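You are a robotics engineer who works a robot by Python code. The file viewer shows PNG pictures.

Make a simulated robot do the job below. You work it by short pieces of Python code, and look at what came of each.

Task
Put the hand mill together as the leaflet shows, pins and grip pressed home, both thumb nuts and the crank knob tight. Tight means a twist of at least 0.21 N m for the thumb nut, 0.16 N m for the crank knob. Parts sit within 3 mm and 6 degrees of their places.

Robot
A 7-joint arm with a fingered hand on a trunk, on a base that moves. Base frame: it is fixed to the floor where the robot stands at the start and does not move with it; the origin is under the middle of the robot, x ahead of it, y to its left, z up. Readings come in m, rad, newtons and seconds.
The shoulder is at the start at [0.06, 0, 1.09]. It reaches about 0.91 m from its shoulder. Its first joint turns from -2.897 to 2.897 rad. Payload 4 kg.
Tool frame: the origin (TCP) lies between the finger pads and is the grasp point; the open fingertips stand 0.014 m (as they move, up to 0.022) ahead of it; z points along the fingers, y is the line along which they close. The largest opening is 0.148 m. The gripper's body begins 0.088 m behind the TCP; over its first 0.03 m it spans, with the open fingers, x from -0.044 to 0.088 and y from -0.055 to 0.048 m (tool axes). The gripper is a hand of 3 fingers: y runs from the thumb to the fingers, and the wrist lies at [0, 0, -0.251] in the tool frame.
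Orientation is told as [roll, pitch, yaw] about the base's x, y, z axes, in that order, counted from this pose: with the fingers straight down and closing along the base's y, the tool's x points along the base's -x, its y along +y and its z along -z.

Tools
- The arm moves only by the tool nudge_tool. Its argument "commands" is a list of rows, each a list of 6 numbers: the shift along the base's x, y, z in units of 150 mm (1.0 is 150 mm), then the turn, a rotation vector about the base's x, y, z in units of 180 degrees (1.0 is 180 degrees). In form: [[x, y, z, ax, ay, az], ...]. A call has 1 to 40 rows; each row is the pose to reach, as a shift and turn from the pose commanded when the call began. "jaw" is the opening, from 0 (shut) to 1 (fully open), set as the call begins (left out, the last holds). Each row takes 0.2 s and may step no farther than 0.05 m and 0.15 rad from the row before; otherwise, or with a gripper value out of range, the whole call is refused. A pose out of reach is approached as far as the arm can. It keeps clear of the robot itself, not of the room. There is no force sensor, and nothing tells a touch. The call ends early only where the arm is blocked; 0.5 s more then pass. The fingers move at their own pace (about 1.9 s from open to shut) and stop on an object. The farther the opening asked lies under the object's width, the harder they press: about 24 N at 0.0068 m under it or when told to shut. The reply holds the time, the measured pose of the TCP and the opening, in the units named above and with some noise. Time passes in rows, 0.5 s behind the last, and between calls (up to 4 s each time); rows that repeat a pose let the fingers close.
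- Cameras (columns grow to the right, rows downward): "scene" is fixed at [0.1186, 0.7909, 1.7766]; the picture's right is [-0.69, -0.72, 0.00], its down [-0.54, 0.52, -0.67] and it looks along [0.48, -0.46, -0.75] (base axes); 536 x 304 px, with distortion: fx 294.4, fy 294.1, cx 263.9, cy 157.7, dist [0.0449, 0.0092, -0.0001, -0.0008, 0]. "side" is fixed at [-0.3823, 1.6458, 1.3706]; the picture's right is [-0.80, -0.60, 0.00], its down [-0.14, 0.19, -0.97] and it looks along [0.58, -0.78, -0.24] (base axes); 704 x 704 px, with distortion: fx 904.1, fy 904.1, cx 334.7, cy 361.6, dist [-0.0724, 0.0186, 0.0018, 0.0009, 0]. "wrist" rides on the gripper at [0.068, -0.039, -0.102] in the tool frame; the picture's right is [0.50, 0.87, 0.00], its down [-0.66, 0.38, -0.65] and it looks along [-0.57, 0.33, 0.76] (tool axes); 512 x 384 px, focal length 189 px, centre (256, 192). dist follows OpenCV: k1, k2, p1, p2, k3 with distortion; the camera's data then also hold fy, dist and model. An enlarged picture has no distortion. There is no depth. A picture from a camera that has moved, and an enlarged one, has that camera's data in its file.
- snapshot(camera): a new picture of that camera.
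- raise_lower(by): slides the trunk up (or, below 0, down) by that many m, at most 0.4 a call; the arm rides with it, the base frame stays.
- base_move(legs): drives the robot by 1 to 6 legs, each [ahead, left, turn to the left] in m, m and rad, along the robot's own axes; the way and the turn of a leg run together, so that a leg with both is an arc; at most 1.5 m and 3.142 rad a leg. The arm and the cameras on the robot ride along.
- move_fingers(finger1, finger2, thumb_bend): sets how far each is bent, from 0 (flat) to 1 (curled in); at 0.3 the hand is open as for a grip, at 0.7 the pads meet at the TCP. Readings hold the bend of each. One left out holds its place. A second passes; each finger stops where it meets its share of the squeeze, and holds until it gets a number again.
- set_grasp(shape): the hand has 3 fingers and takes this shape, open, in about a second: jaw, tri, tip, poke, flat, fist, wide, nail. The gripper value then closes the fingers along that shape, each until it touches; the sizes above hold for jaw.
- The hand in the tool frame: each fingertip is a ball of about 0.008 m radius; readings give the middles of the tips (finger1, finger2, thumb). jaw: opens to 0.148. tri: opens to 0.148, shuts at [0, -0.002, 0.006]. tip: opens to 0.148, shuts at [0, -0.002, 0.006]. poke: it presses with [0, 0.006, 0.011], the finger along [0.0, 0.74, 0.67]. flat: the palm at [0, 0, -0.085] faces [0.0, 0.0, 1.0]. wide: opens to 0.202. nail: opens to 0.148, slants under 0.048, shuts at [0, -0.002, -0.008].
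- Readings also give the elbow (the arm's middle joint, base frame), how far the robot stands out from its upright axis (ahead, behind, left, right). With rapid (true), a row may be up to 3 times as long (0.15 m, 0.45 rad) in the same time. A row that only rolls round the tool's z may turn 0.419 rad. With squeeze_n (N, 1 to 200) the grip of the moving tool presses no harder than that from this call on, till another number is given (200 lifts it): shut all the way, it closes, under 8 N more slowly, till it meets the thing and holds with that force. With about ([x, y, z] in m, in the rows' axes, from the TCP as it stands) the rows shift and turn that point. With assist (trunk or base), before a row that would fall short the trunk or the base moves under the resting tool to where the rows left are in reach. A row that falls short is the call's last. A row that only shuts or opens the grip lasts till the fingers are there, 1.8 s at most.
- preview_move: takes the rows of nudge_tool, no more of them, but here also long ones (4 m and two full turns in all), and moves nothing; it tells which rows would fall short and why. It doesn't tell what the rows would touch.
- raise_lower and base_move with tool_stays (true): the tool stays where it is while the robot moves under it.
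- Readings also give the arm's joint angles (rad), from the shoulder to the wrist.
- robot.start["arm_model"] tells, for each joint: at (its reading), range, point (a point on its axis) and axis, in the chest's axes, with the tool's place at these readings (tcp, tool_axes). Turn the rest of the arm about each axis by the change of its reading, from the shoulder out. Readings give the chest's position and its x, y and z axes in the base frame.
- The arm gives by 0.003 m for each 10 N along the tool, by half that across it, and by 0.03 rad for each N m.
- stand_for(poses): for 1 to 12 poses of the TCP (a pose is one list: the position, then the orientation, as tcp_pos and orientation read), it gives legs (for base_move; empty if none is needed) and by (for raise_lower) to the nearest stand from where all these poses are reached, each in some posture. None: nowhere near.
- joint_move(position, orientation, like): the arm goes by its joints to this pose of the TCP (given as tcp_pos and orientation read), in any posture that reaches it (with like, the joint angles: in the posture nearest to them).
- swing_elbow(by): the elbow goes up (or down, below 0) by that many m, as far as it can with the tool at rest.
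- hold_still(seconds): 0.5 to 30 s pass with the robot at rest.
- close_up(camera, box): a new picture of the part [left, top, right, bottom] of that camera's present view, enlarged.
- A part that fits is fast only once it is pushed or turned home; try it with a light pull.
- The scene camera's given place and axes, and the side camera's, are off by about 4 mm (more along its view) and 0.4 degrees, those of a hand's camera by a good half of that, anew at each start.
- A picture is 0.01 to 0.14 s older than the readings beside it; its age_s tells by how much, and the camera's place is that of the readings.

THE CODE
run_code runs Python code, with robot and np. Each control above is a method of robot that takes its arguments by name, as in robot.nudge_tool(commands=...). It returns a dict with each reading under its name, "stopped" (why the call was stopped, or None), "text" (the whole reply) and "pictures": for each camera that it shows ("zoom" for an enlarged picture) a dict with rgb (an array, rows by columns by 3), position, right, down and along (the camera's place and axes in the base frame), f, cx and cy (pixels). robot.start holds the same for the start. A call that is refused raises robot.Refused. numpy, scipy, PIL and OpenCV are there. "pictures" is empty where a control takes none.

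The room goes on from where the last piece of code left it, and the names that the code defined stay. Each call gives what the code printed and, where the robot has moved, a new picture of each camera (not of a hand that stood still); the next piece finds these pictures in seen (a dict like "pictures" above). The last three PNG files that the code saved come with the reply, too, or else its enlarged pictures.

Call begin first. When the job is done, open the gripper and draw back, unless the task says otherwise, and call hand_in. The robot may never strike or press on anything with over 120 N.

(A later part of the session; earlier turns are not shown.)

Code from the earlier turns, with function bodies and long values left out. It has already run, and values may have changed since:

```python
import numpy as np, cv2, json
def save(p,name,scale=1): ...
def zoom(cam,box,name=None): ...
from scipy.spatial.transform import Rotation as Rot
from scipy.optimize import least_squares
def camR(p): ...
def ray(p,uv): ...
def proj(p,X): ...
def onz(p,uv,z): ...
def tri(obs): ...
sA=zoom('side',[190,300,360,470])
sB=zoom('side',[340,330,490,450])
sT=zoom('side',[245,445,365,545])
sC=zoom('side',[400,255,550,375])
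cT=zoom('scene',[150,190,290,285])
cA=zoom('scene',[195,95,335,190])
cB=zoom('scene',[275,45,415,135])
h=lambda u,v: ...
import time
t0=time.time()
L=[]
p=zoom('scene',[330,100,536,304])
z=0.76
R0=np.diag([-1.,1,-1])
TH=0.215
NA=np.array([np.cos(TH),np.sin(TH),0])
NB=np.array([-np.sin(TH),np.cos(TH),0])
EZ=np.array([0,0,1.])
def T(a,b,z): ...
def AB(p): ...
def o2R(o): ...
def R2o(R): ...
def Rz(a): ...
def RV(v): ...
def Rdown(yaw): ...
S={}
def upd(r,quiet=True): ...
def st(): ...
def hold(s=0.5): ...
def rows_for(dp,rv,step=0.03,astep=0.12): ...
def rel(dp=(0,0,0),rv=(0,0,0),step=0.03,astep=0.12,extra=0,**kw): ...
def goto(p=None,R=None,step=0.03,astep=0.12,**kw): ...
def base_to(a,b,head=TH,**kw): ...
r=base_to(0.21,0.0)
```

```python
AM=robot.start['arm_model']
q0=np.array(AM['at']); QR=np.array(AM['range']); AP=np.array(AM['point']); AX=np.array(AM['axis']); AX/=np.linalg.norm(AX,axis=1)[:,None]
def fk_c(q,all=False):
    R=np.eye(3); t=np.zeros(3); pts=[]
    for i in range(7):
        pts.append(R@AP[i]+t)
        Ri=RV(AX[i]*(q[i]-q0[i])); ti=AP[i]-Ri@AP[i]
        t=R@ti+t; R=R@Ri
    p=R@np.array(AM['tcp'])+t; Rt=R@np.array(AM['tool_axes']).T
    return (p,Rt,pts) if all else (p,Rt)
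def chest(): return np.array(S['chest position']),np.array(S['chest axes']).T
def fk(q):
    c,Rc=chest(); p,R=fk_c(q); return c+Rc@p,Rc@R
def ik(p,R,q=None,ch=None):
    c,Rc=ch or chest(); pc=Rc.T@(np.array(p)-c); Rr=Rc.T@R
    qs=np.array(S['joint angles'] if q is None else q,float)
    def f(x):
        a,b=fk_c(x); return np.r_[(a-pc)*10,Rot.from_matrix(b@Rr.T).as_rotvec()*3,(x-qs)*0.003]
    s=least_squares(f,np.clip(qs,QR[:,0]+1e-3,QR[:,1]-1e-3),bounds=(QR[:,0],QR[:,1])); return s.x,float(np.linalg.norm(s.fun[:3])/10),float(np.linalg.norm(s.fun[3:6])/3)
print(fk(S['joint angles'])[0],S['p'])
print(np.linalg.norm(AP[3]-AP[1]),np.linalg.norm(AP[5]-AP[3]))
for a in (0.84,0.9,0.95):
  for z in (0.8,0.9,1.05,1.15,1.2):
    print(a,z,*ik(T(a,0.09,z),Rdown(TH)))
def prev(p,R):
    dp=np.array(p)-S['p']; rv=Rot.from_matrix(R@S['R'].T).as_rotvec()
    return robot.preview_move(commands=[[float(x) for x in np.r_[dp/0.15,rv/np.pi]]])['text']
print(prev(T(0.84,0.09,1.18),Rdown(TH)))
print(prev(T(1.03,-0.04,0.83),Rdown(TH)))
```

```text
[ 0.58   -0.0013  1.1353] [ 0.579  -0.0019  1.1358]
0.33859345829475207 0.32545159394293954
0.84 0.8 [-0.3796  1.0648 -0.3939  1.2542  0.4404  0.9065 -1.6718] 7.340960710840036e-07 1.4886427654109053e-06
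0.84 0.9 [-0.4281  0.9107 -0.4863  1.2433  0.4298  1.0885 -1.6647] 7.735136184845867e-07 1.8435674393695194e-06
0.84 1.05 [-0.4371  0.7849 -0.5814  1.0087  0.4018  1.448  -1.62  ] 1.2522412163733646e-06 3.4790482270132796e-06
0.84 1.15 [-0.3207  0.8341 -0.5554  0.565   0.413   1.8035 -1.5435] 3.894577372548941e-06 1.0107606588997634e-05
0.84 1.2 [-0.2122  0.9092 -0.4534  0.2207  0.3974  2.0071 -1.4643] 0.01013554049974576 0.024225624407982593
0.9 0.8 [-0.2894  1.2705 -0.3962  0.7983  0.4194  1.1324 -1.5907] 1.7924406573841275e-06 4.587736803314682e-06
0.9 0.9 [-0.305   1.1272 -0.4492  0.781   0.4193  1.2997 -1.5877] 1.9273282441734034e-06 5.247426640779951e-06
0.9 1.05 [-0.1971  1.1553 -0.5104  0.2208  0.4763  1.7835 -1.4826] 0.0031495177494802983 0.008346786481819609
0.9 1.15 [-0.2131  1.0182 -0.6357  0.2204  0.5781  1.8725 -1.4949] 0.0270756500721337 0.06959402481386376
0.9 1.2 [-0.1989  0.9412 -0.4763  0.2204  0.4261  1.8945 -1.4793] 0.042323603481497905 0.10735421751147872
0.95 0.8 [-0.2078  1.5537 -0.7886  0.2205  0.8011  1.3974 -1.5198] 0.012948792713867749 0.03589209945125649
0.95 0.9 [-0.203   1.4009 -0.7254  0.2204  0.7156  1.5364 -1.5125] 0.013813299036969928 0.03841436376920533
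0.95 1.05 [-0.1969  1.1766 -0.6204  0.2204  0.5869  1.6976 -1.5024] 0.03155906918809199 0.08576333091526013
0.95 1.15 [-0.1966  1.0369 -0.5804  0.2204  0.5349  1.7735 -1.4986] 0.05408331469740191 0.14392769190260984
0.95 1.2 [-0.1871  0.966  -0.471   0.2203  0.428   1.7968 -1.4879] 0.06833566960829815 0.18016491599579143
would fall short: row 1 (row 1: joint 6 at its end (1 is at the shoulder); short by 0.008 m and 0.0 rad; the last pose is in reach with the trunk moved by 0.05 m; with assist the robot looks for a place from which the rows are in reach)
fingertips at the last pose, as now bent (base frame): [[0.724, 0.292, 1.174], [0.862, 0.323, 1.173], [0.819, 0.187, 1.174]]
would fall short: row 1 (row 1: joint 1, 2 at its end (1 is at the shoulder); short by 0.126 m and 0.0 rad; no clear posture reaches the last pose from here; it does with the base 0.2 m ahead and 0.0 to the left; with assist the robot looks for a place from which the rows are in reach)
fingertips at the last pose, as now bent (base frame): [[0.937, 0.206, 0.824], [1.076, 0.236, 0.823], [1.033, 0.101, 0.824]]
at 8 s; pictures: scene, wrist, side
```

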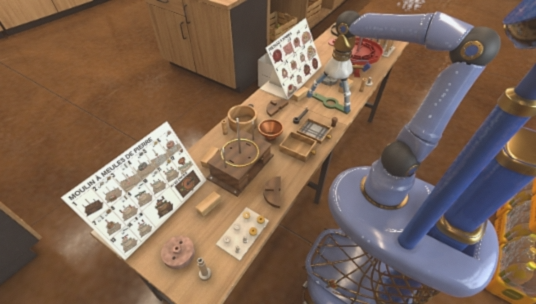

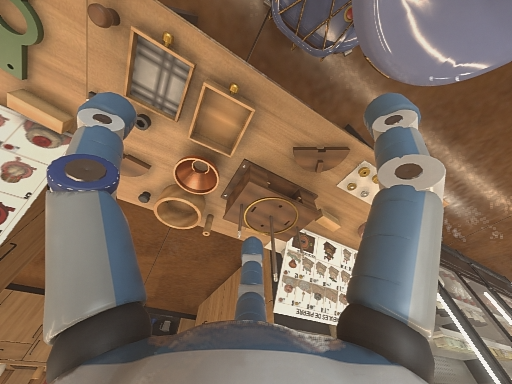

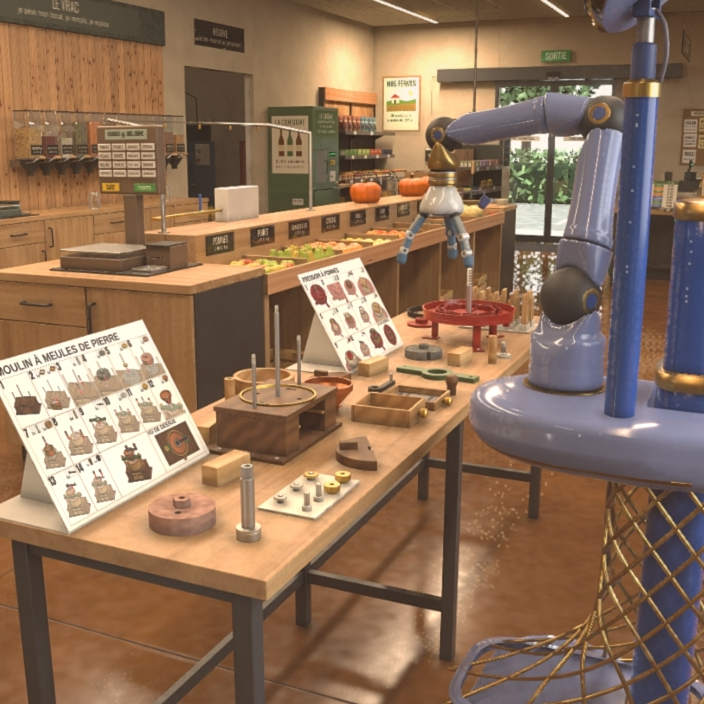

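```python
Z6=[[0,0,0,0,0,0]]
def jaw(v,n=1,**kw): return upd(robot.nudge_tool(commands=Z6*n,jaw=float(v),**kw))
def fing(f1=None,f2=None,th=None):
    kw={k:float(v) for k,v in (('finger1',f1),('finger2',f2),('thumb_bend',th)) if v is not None}
    return upd(robot.move_fingers(**kw))
def shape(s): return upd(robot.set_grasp(shape=s))
def tips(): return np.array(S['fingertips'])
for s in ['jaw','tri','tip','nail','wide']:
    shape(s)
    for v in [1,0.6,0.3,0.2,0.1,0.05,0]:
        jaw(v); print(s,v,S['grip_width'],S['bend'],S['fingertips'])
shape('jaw')
for b in np.arange(0,1.01,0.1):
    fing(th=b); hold(); print(round(b,2),S['bend'],S['fingertips'][2])
shape('jaw')
```

```text
jaw 1 0.1478 [0.3, 0.3, 0.3] [[0.0707, 0.0416, 0.0057], [-0.0707, 0.0413, 0.0059], [-0.0002, -0.082, 0.006]]
jaw 0.6 0.0886 [0.46, 0.46, 0.46] [[0.0447, 0.0261, 0.006], [-0.0454, 0.0262, 0.0062], [0.0, -0.053, 0.0062]]
jaw 0.3 0.0432 [0.59, 0.59, 0.58] [[0.0239, 0.0145, 0.0055], [-0.0247, 0.0138, 0.0054], [-0.0003, -0.0295, 0.0065]]
jaw 0.2 0.0286 [0.64, 0.64, 0.62] [[0.0177, 0.01, 0.0046], [-0.0177, 0.0094, 0.0052], [0.0, -0.0228, 0.0057]]
jaw 0.1 0.0142 [0.68, 0.68, 0.66] [[0.0111, 0.0072, 0.0047], [-0.0115, 0.0069, 0.0041], [0.0006, -0.0134, 0.005]]
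jaw 0.05 0.0087 [0.71, 0.71, 0.68] [[0.0077, 0.0035, 0.0039], [-0.0074, 0.0031, 0.0045], [0.0002, -0.0097, 0.0039]]
jaw 0 0.0003 [0.71, 0.71, 0.7] [[0.0046, 0.0036, 0.0051], [-0.0052, 0.0026, 0.0062], [0.0006, -0.0056, 0.0046]]
tri 1 0.1473 [0.3, 0.3, 0.3] [[0.0709, 0.0399, 0.0061], [-0.0708, 0.0415, 0.0059], [0.0004, -0.0824, 0.005]]
tri 0.6 0.089 [0.47, 0.47, 0.46] [[0.0454, 0.0258, 0.0064], [-0.0444, 0.0258, 0.006], [0.0003, -0.0539, 0.0058]]
tri 0.3 0.045 [0.59, 0.58, 0.58] [[0.0257, 0.0148, 0.0054], [-0.0254, 0.0151, 0.006], [0.0003, -0.0295, 0.0058]]
tri 0.2 0.0281 [0.66, 0.66, 0.63] [[0.0144, 0.0097, 0.0035], [-0.015, 0.0087, 0.004], [-0.0008, -0.0193, 0.0034]]
tri 0.1 0.0142 [0.67, 0.67, 0.66] [[0.0126, 0.0068, 0.0059], [-0.0122, 0.0066, 0.0069], [0.0004, -0.0147, 0.0056]]
tri 0.05 0.008 [0.69, 0.69, 0.68] [[0.0087, 0.0054, 0.0059], [-0.0086, 0.0054, 0.0049], [0.0, -0.0118, 0.0053]]
tri 0 0.0001 [0.71, 0.71, 0.7] [[0.0048, 0.0033, 0.006], [-0.0048, 0.0036, 0.0055], [0.0002, -0.0064, 0.0051]]
tip 1 0.148 [0.3, 0.3, 0.3] [[0.0706, 0.0411, 0.0056], [-0.0708, 0.04, 0.006], [0.0002, -0.0821, 0.0064]]
tip 0.6 0.0885 [0.46, 0.46, 0.46] [[0.0454, 0.0259, 0.0061], [-0.0454, 0.0261, 0.0055], [-0.0005, -0.0529, 0.0056]]
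tip 0.3 0.0431 [0.58, 0.58, 0.58] [[0.025, 0.0138, 0.0061], [-0.0264, 0.0149, 0.0057], [0.0002, -0.03, 0.0062]]
tip 0.2 0.0288 [0.63, 0.63, 0.62] [[0.019, 0.0111, 0.0051], [-0.0186, 0.0104, 0.0058], [0.0002, -0.0219, 0.007]]
tip 0.1 0.0146 [0.69, 0.69, 0.66] [[0.0101, 0.0055, 0.0048], [-0.0087, 0.0053, 0.0046], [0.0001, -0.0115, 0.0053]]
tip 0.05 0.0082 [0.69, 0.7, 0.68] [[0.0093, 0.005, 0.0055], [-0.0081, 0.0038, 0.0053], [0.0006, -0.0111, 0.005]]
tip 0 0.0 [0.71, 0.71, 0.71] [[0.0044, 0.0035, 0.005], [-0.0047, 0.003, 0.0049], [-0.0005, -0.0059, 0.0054]]
nail 1 0.1482 [0.3, 0.3, 0.3] [[0.0708, 0.0414, 0.0059], [-0.0708, 0.0401, 0.0061], [0.0003, -0.0812, 0.0064]]
nail 0.6 0.0893 [0.46, 0.46, 0.46] [[0.0462, 0.0259, 0.0055], [-0.0454, 0.026, 0.0058], [-0.0001, -0.0532, 0.0064]]
nail 0.3 0.0398 [0.65, 0.65, 0.51] [[0.0229, 0.0133, -0.0092], [-0.0233, 0.0128, -0.0086], [0.0005, -0.0286, -0.0076]]
nail 0.2 0.0284 [0.68, 0.68, 0.55] [[0.0194, 0.0113, -0.0081], [-0.0185, 0.0108, -0.0083], [0.0003, -0.0225, -0.0082]]
nail 0.1 0.0131 [0.74, 0.74, 0.6] [[0.0094, 0.0049, -0.0111], [-0.0089, 0.0049, -0.0111], [-0.0004, -0.0124, -0.0095]]
nail 0.05 0.0059 [0.74, 0.74, 0.62] [[0.0093, 0.0052, -0.0088], [-0.0093, 0.0054, -0.0085], [0.0002, -0.011, -0.0077]]
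nail 0 0.0 [0.75, 0.75, 0.65] [[0.0049, 0.0042, -0.0086], [-0.0058, 0.0038, -0.0075], [0.0004, -0.0062, -0.0092]]
wide 1 0.2019 [0.05, 0.04, 0.0] [[0.0951, 0.0549, -0.0123], [-0.0953, 0.0554, -0.0118], [-0.0003, -0.1096, -0.013]]
wide 0.6 0.1175 [0.38, 0.37, 0.39] [[0.0596, 0.0337, 0.0061], [-0.0588, 0.0338, 0.0059], [-0.0001, -0.0694, 0.0061]]
wide 0.3 0.0597 [0.54, 0.54, 0.54] [[0.0321, 0.0184, 0.0058], [-0.0314, 0.0175, 0.0057], [0.0, -0.038, 0.0057]]
wide 0.2 0.0411 [0.59, 0.6, 0.59] [[0.0236, 0.0143, 0.0063], [-0.0239, 0.0144, 0.005], [0.0, -0.0276, 0.0062]]
wide 0.1 0.0193 [0.71, 0.71, 0.65] [[0.0082, 0.0037, 0.0019], [-0.0083, 0.005, 0.0025], [-0.0001, -0.0125, 0.0038]]
wide 0.05 0.0108 [0.68, 0.68, 0.67] [[0.0113, 0.0063, 0.006], [-0.011, 0.006, 0.0062], [-0.0004, -0.0131, 0.0053]]
wide 0 0.0002 [0.7, 0.7, 0.7] [[0.0054, 0.0042, 0.0054], [-0.0065, 0.0039, 0.0068], [0.0002, -0.0065, 0.0062]]
0.0 [0.3, 0.3, 0.0] [-0.0003, -0.1103, -0.014]
0.1 [0.3, 0.3, 0.1] [0.0, -0.1044, -0.0075]
0.2 [0.3, 0.3, 0.16] [-0.0001, -0.093, -0.0005]
0.3 [0.3, 0.3, 0.3] [-0.0001, -0.0822, 0.0059]
0.4 [0.3, 0.3, 0.36] [0.0, -0.0641, 0.006]
0.5 [0.3, 0.3, 0.44] [0.0005, -0.0413, 0.0057]
0.6 [0.3, 0.3, 0.6] [0.0, -0.0254, 0.0057]
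0.7 [0.3, 0.3, 0.7] [0.0, -0.0076, 0.006]
0.8 [0.3, 0.3, 0.8] [-0.0003, 0.0089, -0.0056]
0.9 [0.3, 0.3, 0.95] [-0.0002, 0.0218, -0.026]
1.0 [0.3, 0.3, 1.0] [0.0002, 0.0265, -0.0425]
at 73 s; pictures: scene, wrist, side
```

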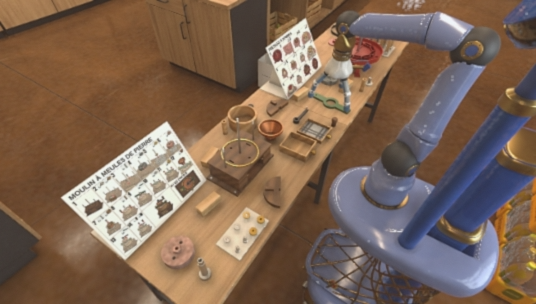

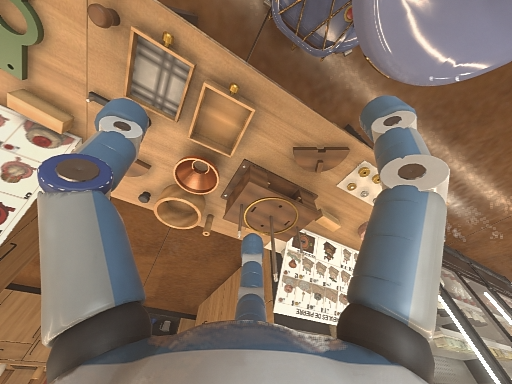

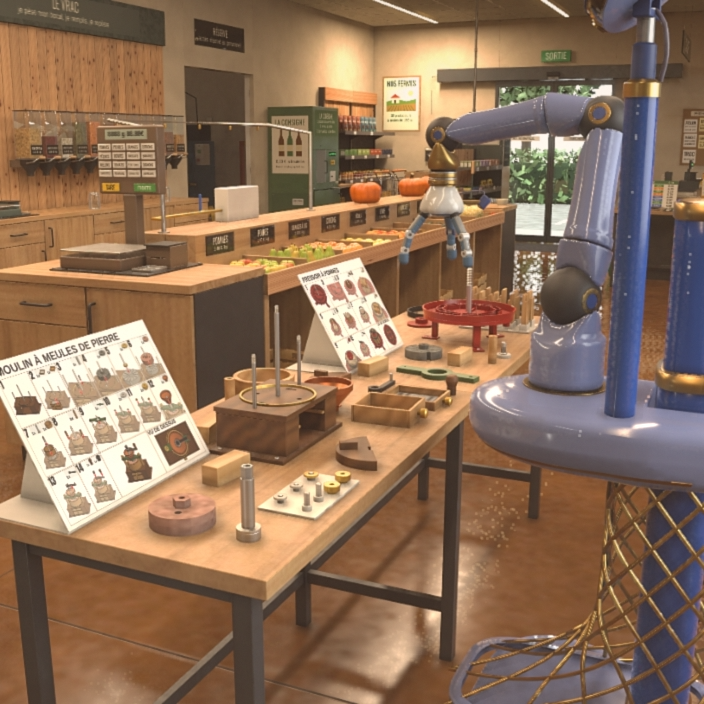

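```python
r=upd(robot.raise_lower(by=0.055)); st()
base_to(0.25,0.0); st()
shape('wide')
goto(T(0.74,0.0,1.12),Rdown(TH)); st()
CAMT=np.array([0.068,-0.039,-0.102])
def snap(cam):
    r=robot.snapshot(camera=cam); return r['pictures'][cam]
def look(cam,X,size,name=None,full=None):
    # zoom on 3D point X with a field of about size metres
    p=full or snap(cam); X=np.array(X,float)
    uv=proj(p,X)[0]; depth=(X-np.array(p['position']))@camR(p)[:,2]
    H,W=p['rgb'].shape[:2]; hw=max(size*p['f']/depth/2, 8); 
    hx=hw*W/min(W,H); hy=hw*H/min(W,H)
    hx=min(hx,W/2); hy=min(hy,H/2)
    cx=np.clip(uv[0],hx,W-hx); cy=np.clip(uv[1],hy,H-hy)
    z=zoom(cam,[round(cx-hx),round(cy-hy),round(cx+hx),round(cy+hy)],name)
    z['tp']=S['p'].copy(); z['tR']=S['R'].copy(); z['cam']=cam
    return z
z=look('wrist',[0.799,0.271,0.86],0.25,'a.png'); print({k:v for k,v in z.items() if k!='rgb'},z['rgb'].shape)
print(S['R'].T@(z['position']-S['p'])); print(S['R'].T@camR(z))
```

```text
t 74.8 p [ 0.5778 -0.0026  1.1897] ab [ 0.5639 -0.1258  1.1897] o [0.0, -0.001, 0.215] w 0.1477 q [-0.979, -0.347, -1.107, 1.929, -0.314, 1.382, -1.613]
base [0.251  0.0011 1.1445] [0.2455, 0.0555, 0.212] [0.438, 0.319, 0.324, 0.291]
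t 76.2 p [0.6185 0.0079 1.1903] ab [ 0.6059 -0.1242  1.1903] o [0.0, -0.001, 0.217] w 0.1477 q [-0.979, -0.347, -1.105, 1.929, -0.314, 1.384, -1.613]
t 79.0 p [0.7223 0.1592 1.1204] ab [0.7396 0.0014 1.1204] o [-0.002, 0.0, 0.217] w 0.2018 q [-0.876, 0.456, -1.148, 1.724, 0.433, 1.251, -1.948]
{'position': array([0.6633, 0.1056, 1.22  ]), 'right': array([-0.6764,  0.7365, -0.0008]), 'down': array([0.5582, 0.5134, 0.6517]), 'along': array([ 0.4805,  0.4403, -0.7584]), 'f': 628.4, 'cx': 209.5, 'cy': 305.0, 'age_s': 0.02, 'tp': array([0.7223, 0.1592, 1.1204]), 'tR': array([[-0.9765, -0.2153,  0.0004],
       [-0.2153,  0.9765, -0.002 ],
       [ 0.    , -0.002 , -1.    ]]), 'cam': 'wrist'} (384, 512, 3)
[ 0.0692 -0.0398 -0.0995]
[[ 0.502  -0.6557 -0.564 ]
 [ 0.8649  0.3799  0.3281]
 [-0.0009 -0.6525  0.7578]]
at 79 s; pictures: scene, wrist, side, a.png
```

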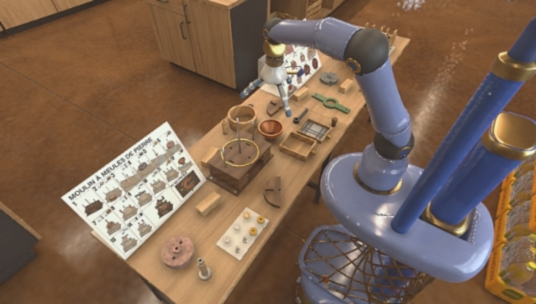

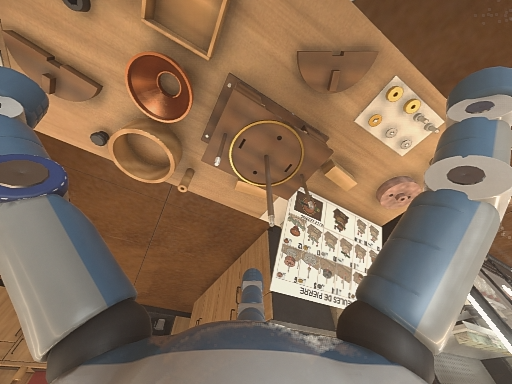

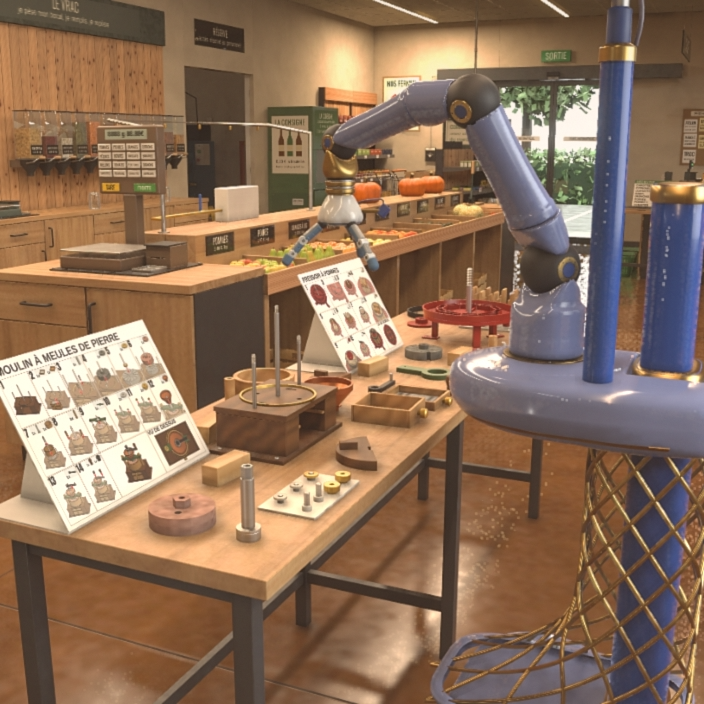

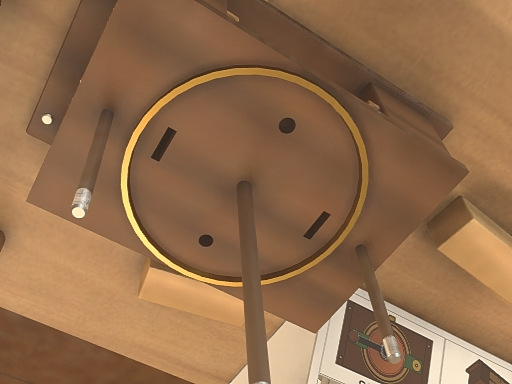

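```python
def ortho(p,c,size,res=0.0002,ax=None):
    # plane through c; image up = +a (away from the robot), right = -b
    ex,ey=ax if ax is not None else (-NB,-NA)
    if np.isscalar(size): size=(size,size)
    nx,ny=int(size[0]/res),int(size[1]/res)
    gx=(np.arange(nx)-(nx-1)/2)*res; gy=(np.arange(ny)-(ny-1)/2)*res
    X=np.array(c)[None,None]+gx[None,:,None]*ex+gy[:,None,None]*ey
    cc=(X.reshape(-1,3)-np.array(p['position']))@camR(p)
    u=(p['f']*cc[:,0]/cc[:,2]+p['cx']+PIXO).reshape(ny,nx); v=(p['f']*cc[:,1]/cc[:,2]+p['cy']+PIXO).reshape(ny,nx)
    im=cv2.remap(np.asarray(p['rgb']).astype(np.uint8),u.astype(np.float32),v.astype(np.float32),cv2.INTER_CUBIC)
    return im,X
PIXO=0.0
def darkblob(p,c,size=0.04,rad=0.012):
    im,X=ortho(p,c,size,0.0002); g=cv2.GaussianBlur(im.astype(np.float32).sum(2),(0,0),1.0)
    n=g.shape[0]; yy,xx=np.mgrid[:n,:n]; m=(np.hypot(xx-n/2,yy-n/2)<rad/0.0002)&(g>0)
    if m.sum()<100: return None
    bg=np.median(g[m]); lo=np.percentile(g[m],3); thr=(bg+lo)/2
    k,lab,stt,cen=cv2.connectedComponentsWithStats(((g<thr)&(g>0)).astype(np.uint8))
    best=None
    for i in range(1,k):
        d=np.hypot(*(cen[i]-n/2))*0.0002
        if d<rad and stt[i,4]>300 and (best is None or d<best[0]): best=(d,i)
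    if best is None: return None
    mk=lab==best[1]; P=X[mk].mean(0)
    return proj(p,P)[0],mk.sum()*0.04,P
MC=np.array([0.799,0.271,0.8565])
F0={'hf':onz(z,(287,125),0.8565),'hb':onz(z,(206,241),0.8565),'sr':onz(z,(164,144),0.8565),'sl':onz(z,(317,225),0.8565)}
print({k:AB(v) for k,v in F0.items()})
CAL=[]
def calview():
    full=snap('wrist'); out=[]
    for k,X in F0.items():
        uv=proj(full,X)[0]
        if not(20<uv[0]<492 and 20<uv[1]<330): continue
        zz=look('wrist',X,0.06,full=full); b=darkblob(zz,X)
        if b is not None: CAL.append((k,zz,b[0],b[1],len(POSES))); out.append((k,round(b[1]),((b[2]-X)*1000).round(1)[:2].tolist()))
    POSES.append((S['p'].copy(),S['R'].copy(),list(S['joint angles'])))
    print(len(POSES)-1,AB(S['p']),S['R'].T@(full['position']-S['p']),out)
POSES=[]
calview()
for a,b,zz_,yaw in [(0.80,0.05,1.10,0),(0.80,0.09,1.10,-0.6),(0.82,0.14,1.10,-1.2),(0.80,0.05,1.10,0.7),(0.84,0.03,1.10,1.4)]:
    q,e,_=ik(T(a,b,zz_),Rdown(TH+yaw))
    goto(T(a,b,zz_),Rdown(TH+yaw)); hold(); calview(); print(S['joint angles'])
```

```text
{'hf': array([0.7912, 0.0865, 0.8565]), 'hb': array([0.8907, 0.0868, 0.8565]), 'sr': array([0.8403, 0.0273, 0.8565]), 'sl': array([0.8407, 0.146 , 0.8565])}
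0 [0.7396 0.0014 1.1204] [ 0.0692 -0.0398 -0.0995] [('hf', 83, [0.2, 0.3]), ('hb', 84, [-0.3, -0.3]), ('sr', 143, [0.4, -0.1]), ('sl', 143, [0.3, 0.1])]
1 [0.7994 0.0492 1.0982] [ 0.0677 -0.0403 -0.102 ] [('hf', 83, [1.4, 0.0]), ('hb', 84, [1.3, -0.7]), ('sr', 141, [2.0, -0.5]), ('sl', 143, [1.9, 0.0])]
[-0.756, 0.637, -1.007, 1.503, 0.548, 1.306, -1.878]
2 [0.7998 0.09   1.1008] [ 0.0679 -0.0411 -0.1002] [('hf', 84, [-1.9, 0.1]), ('hb', 61, [-6.2, 0.8]), ('sr', 143, [-1.6, -0.4]), ('sl', 140, [-1.5, -0.0])]
[-0.881, 0.726, -1.145, 1.466, 0.665, 1.377, -1.258]
3 [0.821  0.1418 1.1009] [ 0.068  -0.0402 -0.1001] [('hf', 84, [-3.8, 2.6]), ('hb', 85, [-4.1, 1.9]), ('sr', 144, [-3.5, 2.1]), ('sl', 143, [-3.5, 2.5])]
[-0.909, 0.859, -1.21, 1.309, 0.789, 1.48, -0.6]
4 [0.8003 0.0483 1.099 ] [ 0.0687 -0.0391 -0.0996] [('hf', 83, [2.7, 2.1]), ('hb', 83, [2.1, 1.1]), ('sr', 142, [2.8, 1.7]), ('sl', 145, [3.1, 1.9])]
[-0.675, 0.583, -0.867, 1.497, 0.459, 1.276, -2.506]
5 [0.841  0.0297 1.1014] [ 0.0677 -0.0367 -0.0996] [('hf', 83, [1.5, 5.1]), ('hb', 83, [1.3, 4.3]), ('sr', 143, [2.0, 4.5]), ('sl', 88, [6.5, 6.0])]
[-0.236, 0.579, -0.286, 1.302, 0.161, 1.285, -3.026]
at 91 s; pictures: scene, wrist, side, 150_zoom.png, 151_zoom.png, 152_zoom.png
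```

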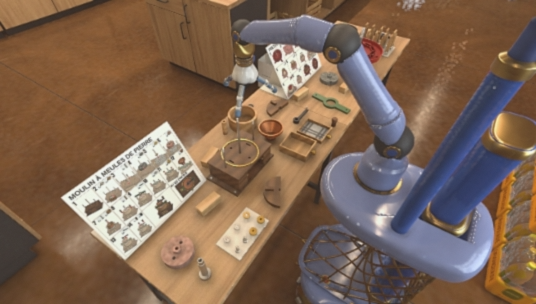

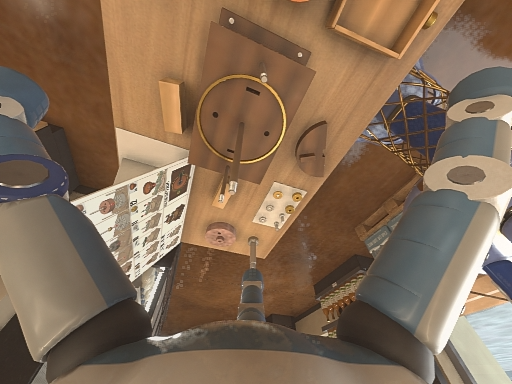

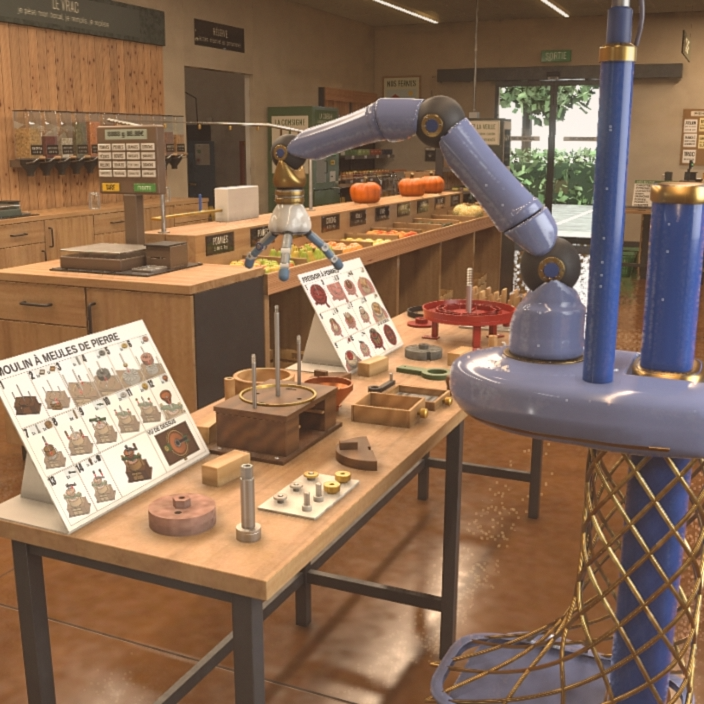

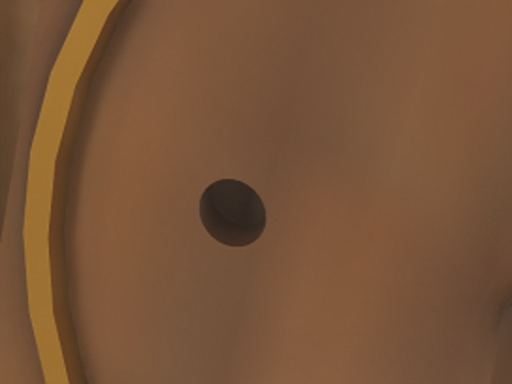

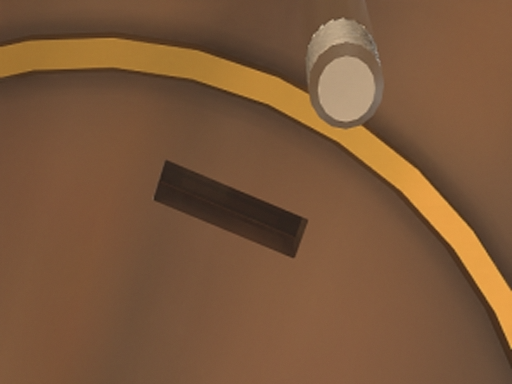

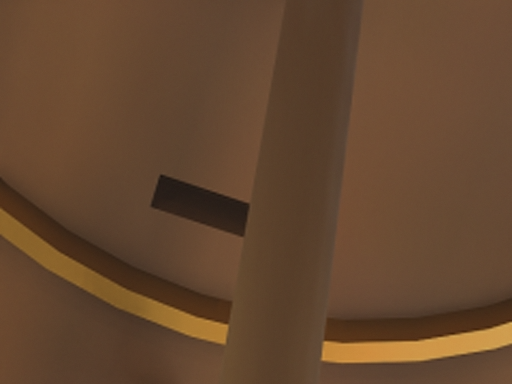

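```python
def tilt(yaw,ta=0,tb=0): # ta: fingers lean toward +a ; tb: fingers lean toward +b
    return RV(-ta*NB+tb*NA)@Rdown(TH+yaw)
for a,b,zz_,R in [(0.78,0.0,1.11,tilt(0.7,0.3,0)),(0.72,0.05,1.05,tilt(0.0,0.3,0)),(0.70,0.09,0.98,tilt(-0.5,0.0,0)),(0.72,0.15,1.06,tilt(-0.8,0.2,-0.2)),(0.80,0.2,1.10,tilt(-1.6,0,0)),(0.86,0.16,1.10,tilt(-2.3,0,0)),(0.88,0.10,1.10,tilt(-3.0,0,0)),(0.86,0.06,1.10,tilt(-3.7,0,0))]:
    goto(T(a,b,zz_),R); hold(); calview(); print(S['joint angles'])
print(tips())
snap('side');
```

```text
6 [0.7787 0.0002 1.1101] [ 0.0685 -0.0395 -0.1004] [('hf', 83, [2.8, 1.6]), ('hb', 83, [2.6, 0.9]), ('sr', 143, [3.3, 1.1]), ('sl', 146, [3.3, 1.7])]
[-0.377, 0.183, -0.426, 1.897, 0.119, 0.78, -2.372]
7 [0.7189 0.0499 1.0482] [ 0.069  -0.0391 -0.1015] [('hf', 84, [-0.4, 0.8]), ('hb', 84, [-0.6, 0.1]), ('sr', 145, [-0.0, 0.3]), ('sl', 145, [0.1, 0.8])]
[-0.581, 0.119, -0.461, 2.192, 0.023, 0.546, -1.452]
8 [0.7008 0.0921 0.9797] [ 0.0664 -0.0402 -0.1024] [('hf', 85, [-0.3, -0.3]), ('hb', 134, [-2.6, 2.6]), ('sr', 146, [0.3, -0.8]), ('sl', 144, [0.1, -0.4])]
[-0.586, 0.403, -0.429, 2.026, 0.246, 0.764, -1.063]
9 [0.7203 0.1485 1.0625] [ 0.0684 -0.0404 -0.1015] [('hf', 86, [-2.3, 0.9]), ('hb', 86, [-1.9, 0.1]), ('sr', 147, [-1.6, 0.1]), ('sl', 146, [-1.5, 1.1])]
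[-1.063, 0.333, -0.67, 1.916, -0.084, 0.862, -0.283]
10 [0.7997 0.2004 1.098 ] [ 0.0675 -0.0396 -0.1016] [('hf', 84, [-3.9, 3.3]), ('hb', 85, [-4.1, 2.4]), ('sr', 144, [-3.6, 2.7]), ('sl', 146, [-3.4, 3.3])]
[-0.784, 0.634, -0.646, 1.319, 0.377, 1.311, 0.168]
11 [0.8606 0.1588 1.0993] [ 0.067  -0.0394 -0.1015] [('hf', 84, [-3.2, 5.5]), ('hb', 84, [-3.4, 4.6]), ('sr', 119, [-0.9, 5.3]), ('sl', 144, [-2.7, 5.5])]
[-0.649, 0.819, -0.768, 1.047, 0.532, 1.459, 0.731]
12 [0.8793 0.1005 1.1014] [ 0.068  -0.0401 -0.1011] [('hf', 83, [-2.5, 8.1]), ('hb', 85, [-2.6, 7.4]), ('sr', 107, [2.8, -7.4]), ('sl', 144, [-2.0, 8.1])]
[-0.567, 0.866, -0.867, 1.009, 0.62, 1.494, 1.293]
13 [0.8621 0.0597 1.1006] [ 0.0669 -0.0385 -0.1003] [('hf', 83, [0.8, 7.3]), ('hb', 84, [0.6, 6.5]), ('sr', 140, [1.3, 6.9]), ('sl', 146, [1.5, 7.2])]
[-0.614, 0.843, -1.018, 1.162, 0.693, 1.477, 1.848]
[[ 0.0947  0.0552 -0.012 ]
 [-0.0956  0.0547 -0.012 ]
 [-0.0003 -0.1089 -0.0139]]
at 108 s; pictures: scene, wrist, side, 207_zoom.png, 208_zoom.png, 209_zoom.png
```

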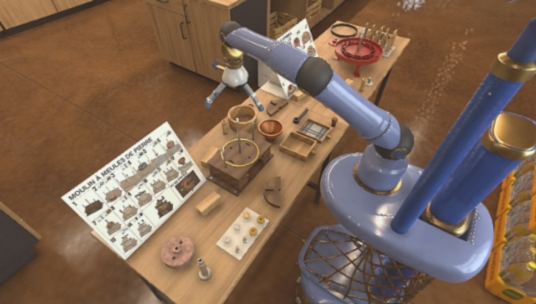

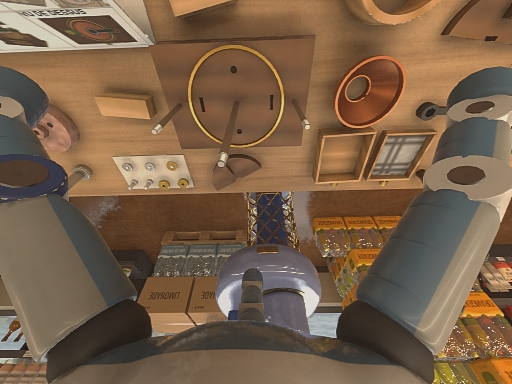

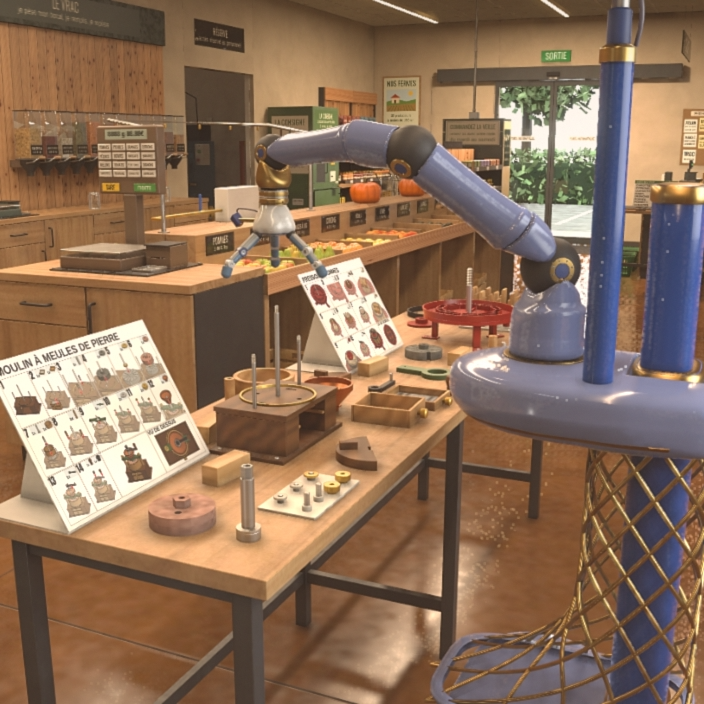

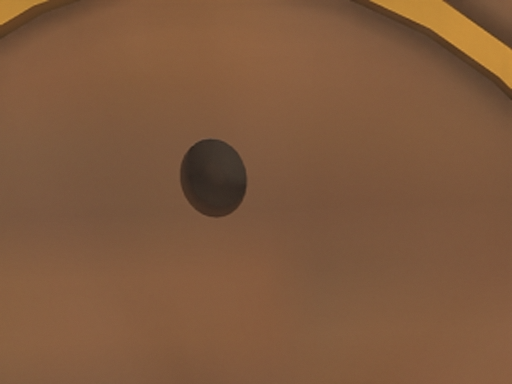

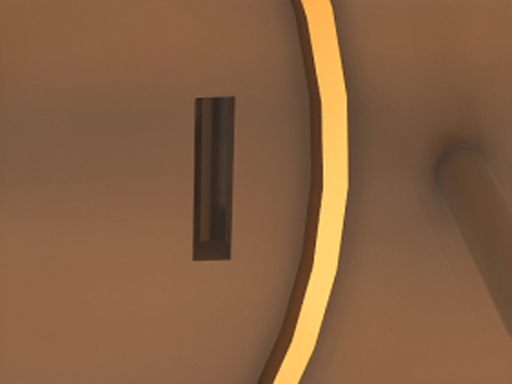

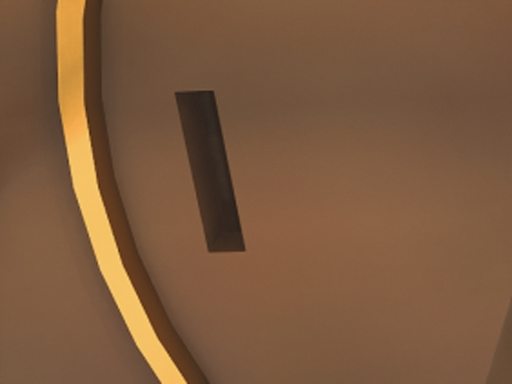

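```python
good=[c for c in CAL if (c[0][0]=='h' and 80<c[3]<88) or (c[0][0]=='s' and 139<c[3]<149)]
keys=list(F0)
RcT=np.mean([c[1]['tR'].T@camR(c[1]) for c in good],0); u,s,vt=np.linalg.svd(RcT); RcT=u@vt
pcT=np.mean([c[1]['tR'].T@(c[1]['position']-c[1]['tp']) for c in good],0); print(pcT,RcT)
def campose(zz,x,mode):
    if mode=='pic': Rc=camR(zz); pc=np.array(zz['position'])
    else: Rc=zz['tR']@RcT; pc=zz['tp']+zz['tR']@pcT
    return pc+Rc@x[:3],Rc@RV(x[3:6])
def res(x,mode):
    out=[]
    for k,zz,uv,ar,i in good:
        pc,Rc=campose(zz,x,mode); X=x[6:].reshape(-1,3)[keys.index(k)]
        c=Rc.T@(X-pc); n=np.array([(uv[0]-zz['cx'])/zz['f'],(uv[1]-zz['cy'])/zz['f']])
        out.append((c[:2]-n*c[2])*1000)
    return np.concatenate(out)
for mode in ['tcp','pic']:
    s=least_squares(res,np.r_[np.zeros(6),np.array(list(F0.values())).ravel()],args=(mode,))
    print(mode,np.std(s.fun),s.x[:3]*1000,np.degrees(s.x[3:6])); print(AB(s.x[6:].reshape(-1,3)))
    J=s.jac; print('sd',(np.sqrt(np.diag(np.linalg.inv(J.T@J)))*np.std(s.fun)*1000)[:9])
    rr=s.fun.reshape(-1,2); print([(i,rr[[c[4]==i for c in good]].mean(0).round(2).tolist()) for i in range(14)])
```

```text
[ 0.068  -0.0396 -0.1008] [[ 0.5002 -0.6555 -0.5659]
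 [ 0.8659  0.3785  0.3269]
 [-0.0001 -0.6535  0.7569]]
tcp 0.5223558942243015 [1.6702 3.9855 2.0291] [ 0.4517  0.3541 -0.1447]
[[0.7924 0.0911 0.8557]
 [0.8916 0.0912 0.8553]
 [0.8423 0.0314 0.8551]
 [0.8419 0.1508 0.8556]]
sd [0.9964 1.2257 0.7502 3.0139 2.7049 1.7318 0.1634 0.1707 0.751 ]
[(0, [0.26, -0.78]), (1, [0.44, 0.51]), (2, [0.3, 0.14]), (3, [-0.61, 0.36]), (4, [0.13, 0.11]), (5, [0.33, 0.38]), (6, [-0.76, -0.15]), (7, [0.57, 0.2]), (8, [-0.47, -0.02]), (9, [0.11, -0.7]), (10, [-0.04, 0.95]), (11, [-0.87, 0.14]), (12, [0.82, -1.15]), (13, [-0.18, -0.13])]
pic 0.5461220100192554 [ 5.075  -1.6777  0.7828] [-0.4114 -0.2409 -0.1563]
[[0.7915 0.0906 0.8559]
 [0.8907 0.0903 0.8562]
 [0.8408 0.0307 0.8564]
 [0.8417 0.15   0.8555]]
sd [1.0444 1.2821 0.7724 3.1412 2.8324 1.819  0.1715 0.1788 0.7826]
[(0, [-0.06, 0.15]), (1, [1.04, -0.4]), (2, [0.42, 0.4]), (3, [-0.45, 0.76]), (4, [-0.01, -0.09]), (5, [-0.99, -1.3]), (6, [0.57, 0.51]), (7, [-0.83, 0.32]), (8, [0.43, -0.33]), (9, [0.04, -0.36]), (10, [-0.1, -0.22]), (11, [-0.55, -0.31]), (12, [0.82, 0.19]), (13, [-0.31, 0.36])]
at 108 s; pictures: none, as the robot has not moved
```

```python
def campose(zz,x,mode):
    Rc1=camR(zz); pc1=np.array(zz['position'])
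    Rc2=zz['tR']@RcT; pc2=zz['tp']+zz['tR']@pcT
    w=mode
    pc=w*pc1+(1-w)*pc2; Rc=Rc2@RV(w*Rot.from_matrix(Rc2.T@Rc1).as_rotvec())
    return pc+Rc@x[:3],Rc@RV(x[3:6])
for mode in [0,0.25,0.5,0.75,1]:
    s=least_squares(res,np.r_[np.zeros(6),np.array(list(F0.values())).ravel()],args=(mode,))
    print(mode,np.std(s.fun),s.x[:3]*1000,np.degrees(s.x[3:6]),AB(s.x[6:].reshape(-1,3)).mean(0))
for i,(p,R,q) in enumerate(POSES):
    pf,Rf=fk(q); zz=[c[1] for c in good if c[4]==i][0]
    Rp=camR(zz)@RcT.T; pp=zz['position']-Rp@pcT
    print(i,'fk-tcp',((pf-p)*1000).round(1),(Rot.from_matrix(Rf@R.T).as_rotvec()*1000).round(1),' pic-tcp',((pp-p)*1000).round(1),(Rot.from_matrix(Rp@R.T).as_rotvec()*1000).round(1))
```

```text
0 0.5223558942243015 [1.6702 3.9855 2.0291] [ 0.4517  0.3541 -0.1447] [0.842  0.0911 0.8554]
0.25 0.4080635293571751 [2.538  2.5302 1.6971] [ 0.2314  0.2032 -0.148 ] [0.8418 0.0909 0.8556]
0.5 0.3676521360167258 [3.3949 1.1014 1.3791] [ 0.0143  0.0537 -0.151 ] [0.8416 0.0908 0.8557]
0.75 0.42310247817886987 [ 4.2406 -0.301   1.0746] [-0.2    -0.0943 -0.1538] [0.8414 0.0906 0.8558]
1 0.5461220100192625 [ 5.075  -1.6777  0.7828] [-0.4114 -0.2409 -0.1563] [0.8411 0.0904 0.856 ]
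0 fk-tcp [-0.3  0.2 -2.2] [-1.6  2.4  2.6]  pic-tcp [-1.4 -0.4 -1.4] [-0.4  1.5  2.1]
1 fk-tcp [-0.4 -0.2 -0.9] [ 0.7  2.2 -0.4]  pic-tcp [ 0.3 -0.6  1.2] [-0.1  0.8  0.3]
2 fk-tcp [ 0.1 -0.2 -0.6] [1.5 0.6 0.1]  pic-tcp [-0.5 -1.3 -0.6] [ 1.4 -0.3  0.5]
3 fk-tcp [ 0.  -1.7 -0.8] [-2.1 -0.1 -2.8]  pic-tcp [-0.5 -0.5 -0.6] [-2.2 -0.3 -0.4]
4 fk-tcp [-0.2 -0.2 -1.4] [ 1.   0.7 -0. ]  pic-tcp [-0.8 -0.1 -1.1] [ 1.1 -0.3 -0.3]
5 fk-tcp [-1.6  1.4 -2.8] [0.9 2.9 1.5]  pic-tcp [-3.   0.2 -1. ] [1.  1.3 0.1]
6 fk-tcp [-0.1  0.2 -1.3] [ 0.7 -0.7  0.2]  pic-tcp [-0.1 -0.6 -0.7] [-2.3 -1.  -0.9]
7 fk-tcp [-0.6  0.2 -1.1] [0.9 1.6 0.4]  pic-tcp [-1.3  0.3  0.4] [0.5 0.5 0.4]
8 fk-tcp [0.3 0.  0.2] [0.8 1.6 1.9]  pic-tcp [ 1.1 -1.3  1.4] [-2.7  2.1 -0.1]
9 fk-tcp [-0.2 -0.2 -2.4] [ 0.9 -0.7 -2.2]  pic-tcp [-0.9 -0.5  0.6] [ 1.3 -0.4 -2.4]
10 fk-tcp [-0.5  0.1 -1.3] [-3.1 -0.2  3.5]  pic-tcp [ 0.2 -0.6  0.9] [-2.2 -0.4  1.2]
11 fk-tcp [-1.  -0.4 -0.9] [-1.8 -0.5 -2. ]  pic-tcp [-0.5 -1.   0.8] [-1.3  0.1 -2.4]
12 fk-tcp [ 0.2  0.6 -1.8] [-0.4 -1.3 -0.5]  pic-tcp [-0.1  0.3  0.4] [-1.8 -0.8 -0. ]
13 fk-tcp [-0.9 -0.5 -0.6] [-0.3 -1.2 -0.9]  pic-tcp [-1.2 -0.8 -0.6] [-0.5 -1.3  1.3]
at 108 s; pictures: none, as the robot has not moved
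```

```python
s=least_squares(res,np.r_[np.zeros(6),np.array(list(F0.values())).ravel()],args=(0.5,))
XW=s.x[:6].copy(); FEAT=dict(zip(keys,s.x[6:].reshape(-1,3))); print({k:AB(v) for k,v in FEAT.items()})
FIXC={}
def fix(z):
    if z.get('fixed'): return z
    z=dict(z); z['raw']={k:z[k] for k in ('position','right','down','along')}
    if z['cam']=='wrist':
        pc,Rc=campose(z,XW,0.5)
        Rt=Rc@RV(XW[3:]).T@RcT.T; z['mp']=pc-(Rt@RcT)@XW[:3]-Rt@pcT; z['mR']=Rt
    else:
        x=FIXC.get(z['cam'],np.zeros(6)); Rc=camR(z); pc=np.array(z['position'])+Rc@x[:3]; Rc=Rc@RV(x[3:])
    z['position']=pc; z['right'],z['down'],z['along']=Rc.T; z['fixed']=True
    return z
def snap(cam):
    r=robot.snapshot(camera=cam); z=r['pictures'][cam]; z['tp']=S['p'].copy(); z['tR']=S['R'].copy(); z['cam']=cam
    return fix(z)
def look(cam,X,size,name=None,full=None):
    p=full or snap(cam); X=np.array(X,float)
    uv=proj(p,X)[0]; depth=(X-np.array(p['position']))@camR(p)[:,2]
    H,W=p['rgb'].shape[:2]; hw=max(size*p['f']/depth/2, 8); 
    hx=hw*W/min(W,H); hy=hw*H/min(W,H)
    hx=min(hx,W/2); hy=min(hy,H/2)
    cx=np.clip(uv[0],hx,W-hx); cy=np.clip(uv[1],hy,H-hy)
    z=zoom(cam,[round(cx-hx),round(cy-hy),round(cx+hx),round(cy+hy)])
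    z['tp']=S['p'].copy(); z['tR']=S['R'].copy(); z['cam']=cam
    z=fix(z)
    if name: save(z,name)
    return z
def big(cam,X,size,k=2,full=None):
    # mosaic of zooms, k x k, as one pinhole picture (wrist only)
    p=full or snap(cam); X=np.array(X,float); uv=proj(p,X)[0]; depth=(X-np.array(p['position']))@camR(p)[:,2]
    H,W=p['rgb'].shape[:2]; ty=int(max(8,round(size*p['f']/depth/k/6))*6); ty=min(ty,H//k//6*6); tx=ty*W//H
    x0=int(np.clip(uv[0]-tx*k/2,0,W-tx*k)); y0=int(np.clip(uv[1]-ty*k/2,0,H-ty*k))
    zs=[zoom(cam,[x0+i*tx,y0+j*ty,x0+(i+1)*tx,y0+(j+1)*ty]) for j in range(k) for i in range(k)]
    z=dict(zs[0]); out=np.zeros((H*k,W*k,3),np.uint8); yy,xx=np.mgrid[:H*k,:W*k].astype(np.float32)
    for q in zs:
        u=(xx-z['cx'])/z['f']*q['f']+q['cx']; v=(yy-z['cy'])/z['f']*q['f']+q['cy']
        m=(u>-0.6)&(u<W-0.4)&(v>-0.6)&(v<H-0.4)
        im=cv2.remap(np.asarray(q['rgb']).astype(np.uint8),u.astype(np.float32),v.astype(np.float32),cv2.INTER_LINEAR,borderMode=cv2.BORDER_REPLICATE); out[m]=im[m]
    z['rgb']=out; z['tp']=S['p'].copy(); z['tR']=S['R'].copy(); z['cam']=cam
    return fix(z)
def grid(p,c,size,res=0.0003,ax=None,step=0.01,lab=None):
    # orthophoto with ticks in table coordinates (mm)
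    ex,ey=ax if ax is not None else (-NB,-NA)
    im,X=ortho(p,c,size,res,(ex,ey)); im=np.ascontiguousarray(im); ny,nx=im.shape[:2]
    for e,n,hor in ((ex,nx,True),(ey,ny,False)):
        e2=e*np.sign(e@(NA+NB+EZ)); vals=(X[0]@e2 if hor else X[:,0]@e2)
        for v in np.arange(np.ceil(vals.min()/step),np.floor(vals.max()/step)+1):
            i=int(round((v*step-vals[0])/(vals[1]-vals[0]))); 
            if hor: cv2.line(im,(i,0),(i,8),(0,255,255),1); cv2.line(im,(i,ny-8),(i,ny),(0,255,255),1)
            else: cv2.line(im,(0,i),(8,i),(0,255,255),1); cv2.line(im,(nx-8,i),(nx,i),(0,255,255),1)
            if v%2==0: cv2.putText(im,str(int(round(v*step*1000))),(i-12,20) if hor else (10,i+4),cv2.FONT_HERSHEY_SIMPLEX,0.38,(0,255,255),1)
    return im
goto(T(0.76,0.06,1.11),Rdown(TH-1.8)); goto(T(0.66,0.09,1.0),Rdown(TH-0.52)); goto(T(0.64,0.09,0.90),tilt(-0.52,0.35)); hold(); st()
M1=big('wrist',T(0.80,0.09,0.83),0.3); save(M1,'a.png')
```

```text
{'hf': array([0.7919, 0.0908, 0.8557]), 'hb': array([0.8911, 0.0907, 0.8557]), 'sr': array([0.8415, 0.0311, 0.8557]), 'sl': array([0.8418, 0.1504, 0.8555])}
t 115.8 p [0.6059 0.2235 0.9011] ab [0.6396 0.0891 0.9011] o [0.18, -0.306, -0.334] w 0.2018 q [-0.593, 0.386, -0.26, 2.562, 0.25, -0.127, -0.932]
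at 116 s; pictures: scene, wrist, side, a.png
```

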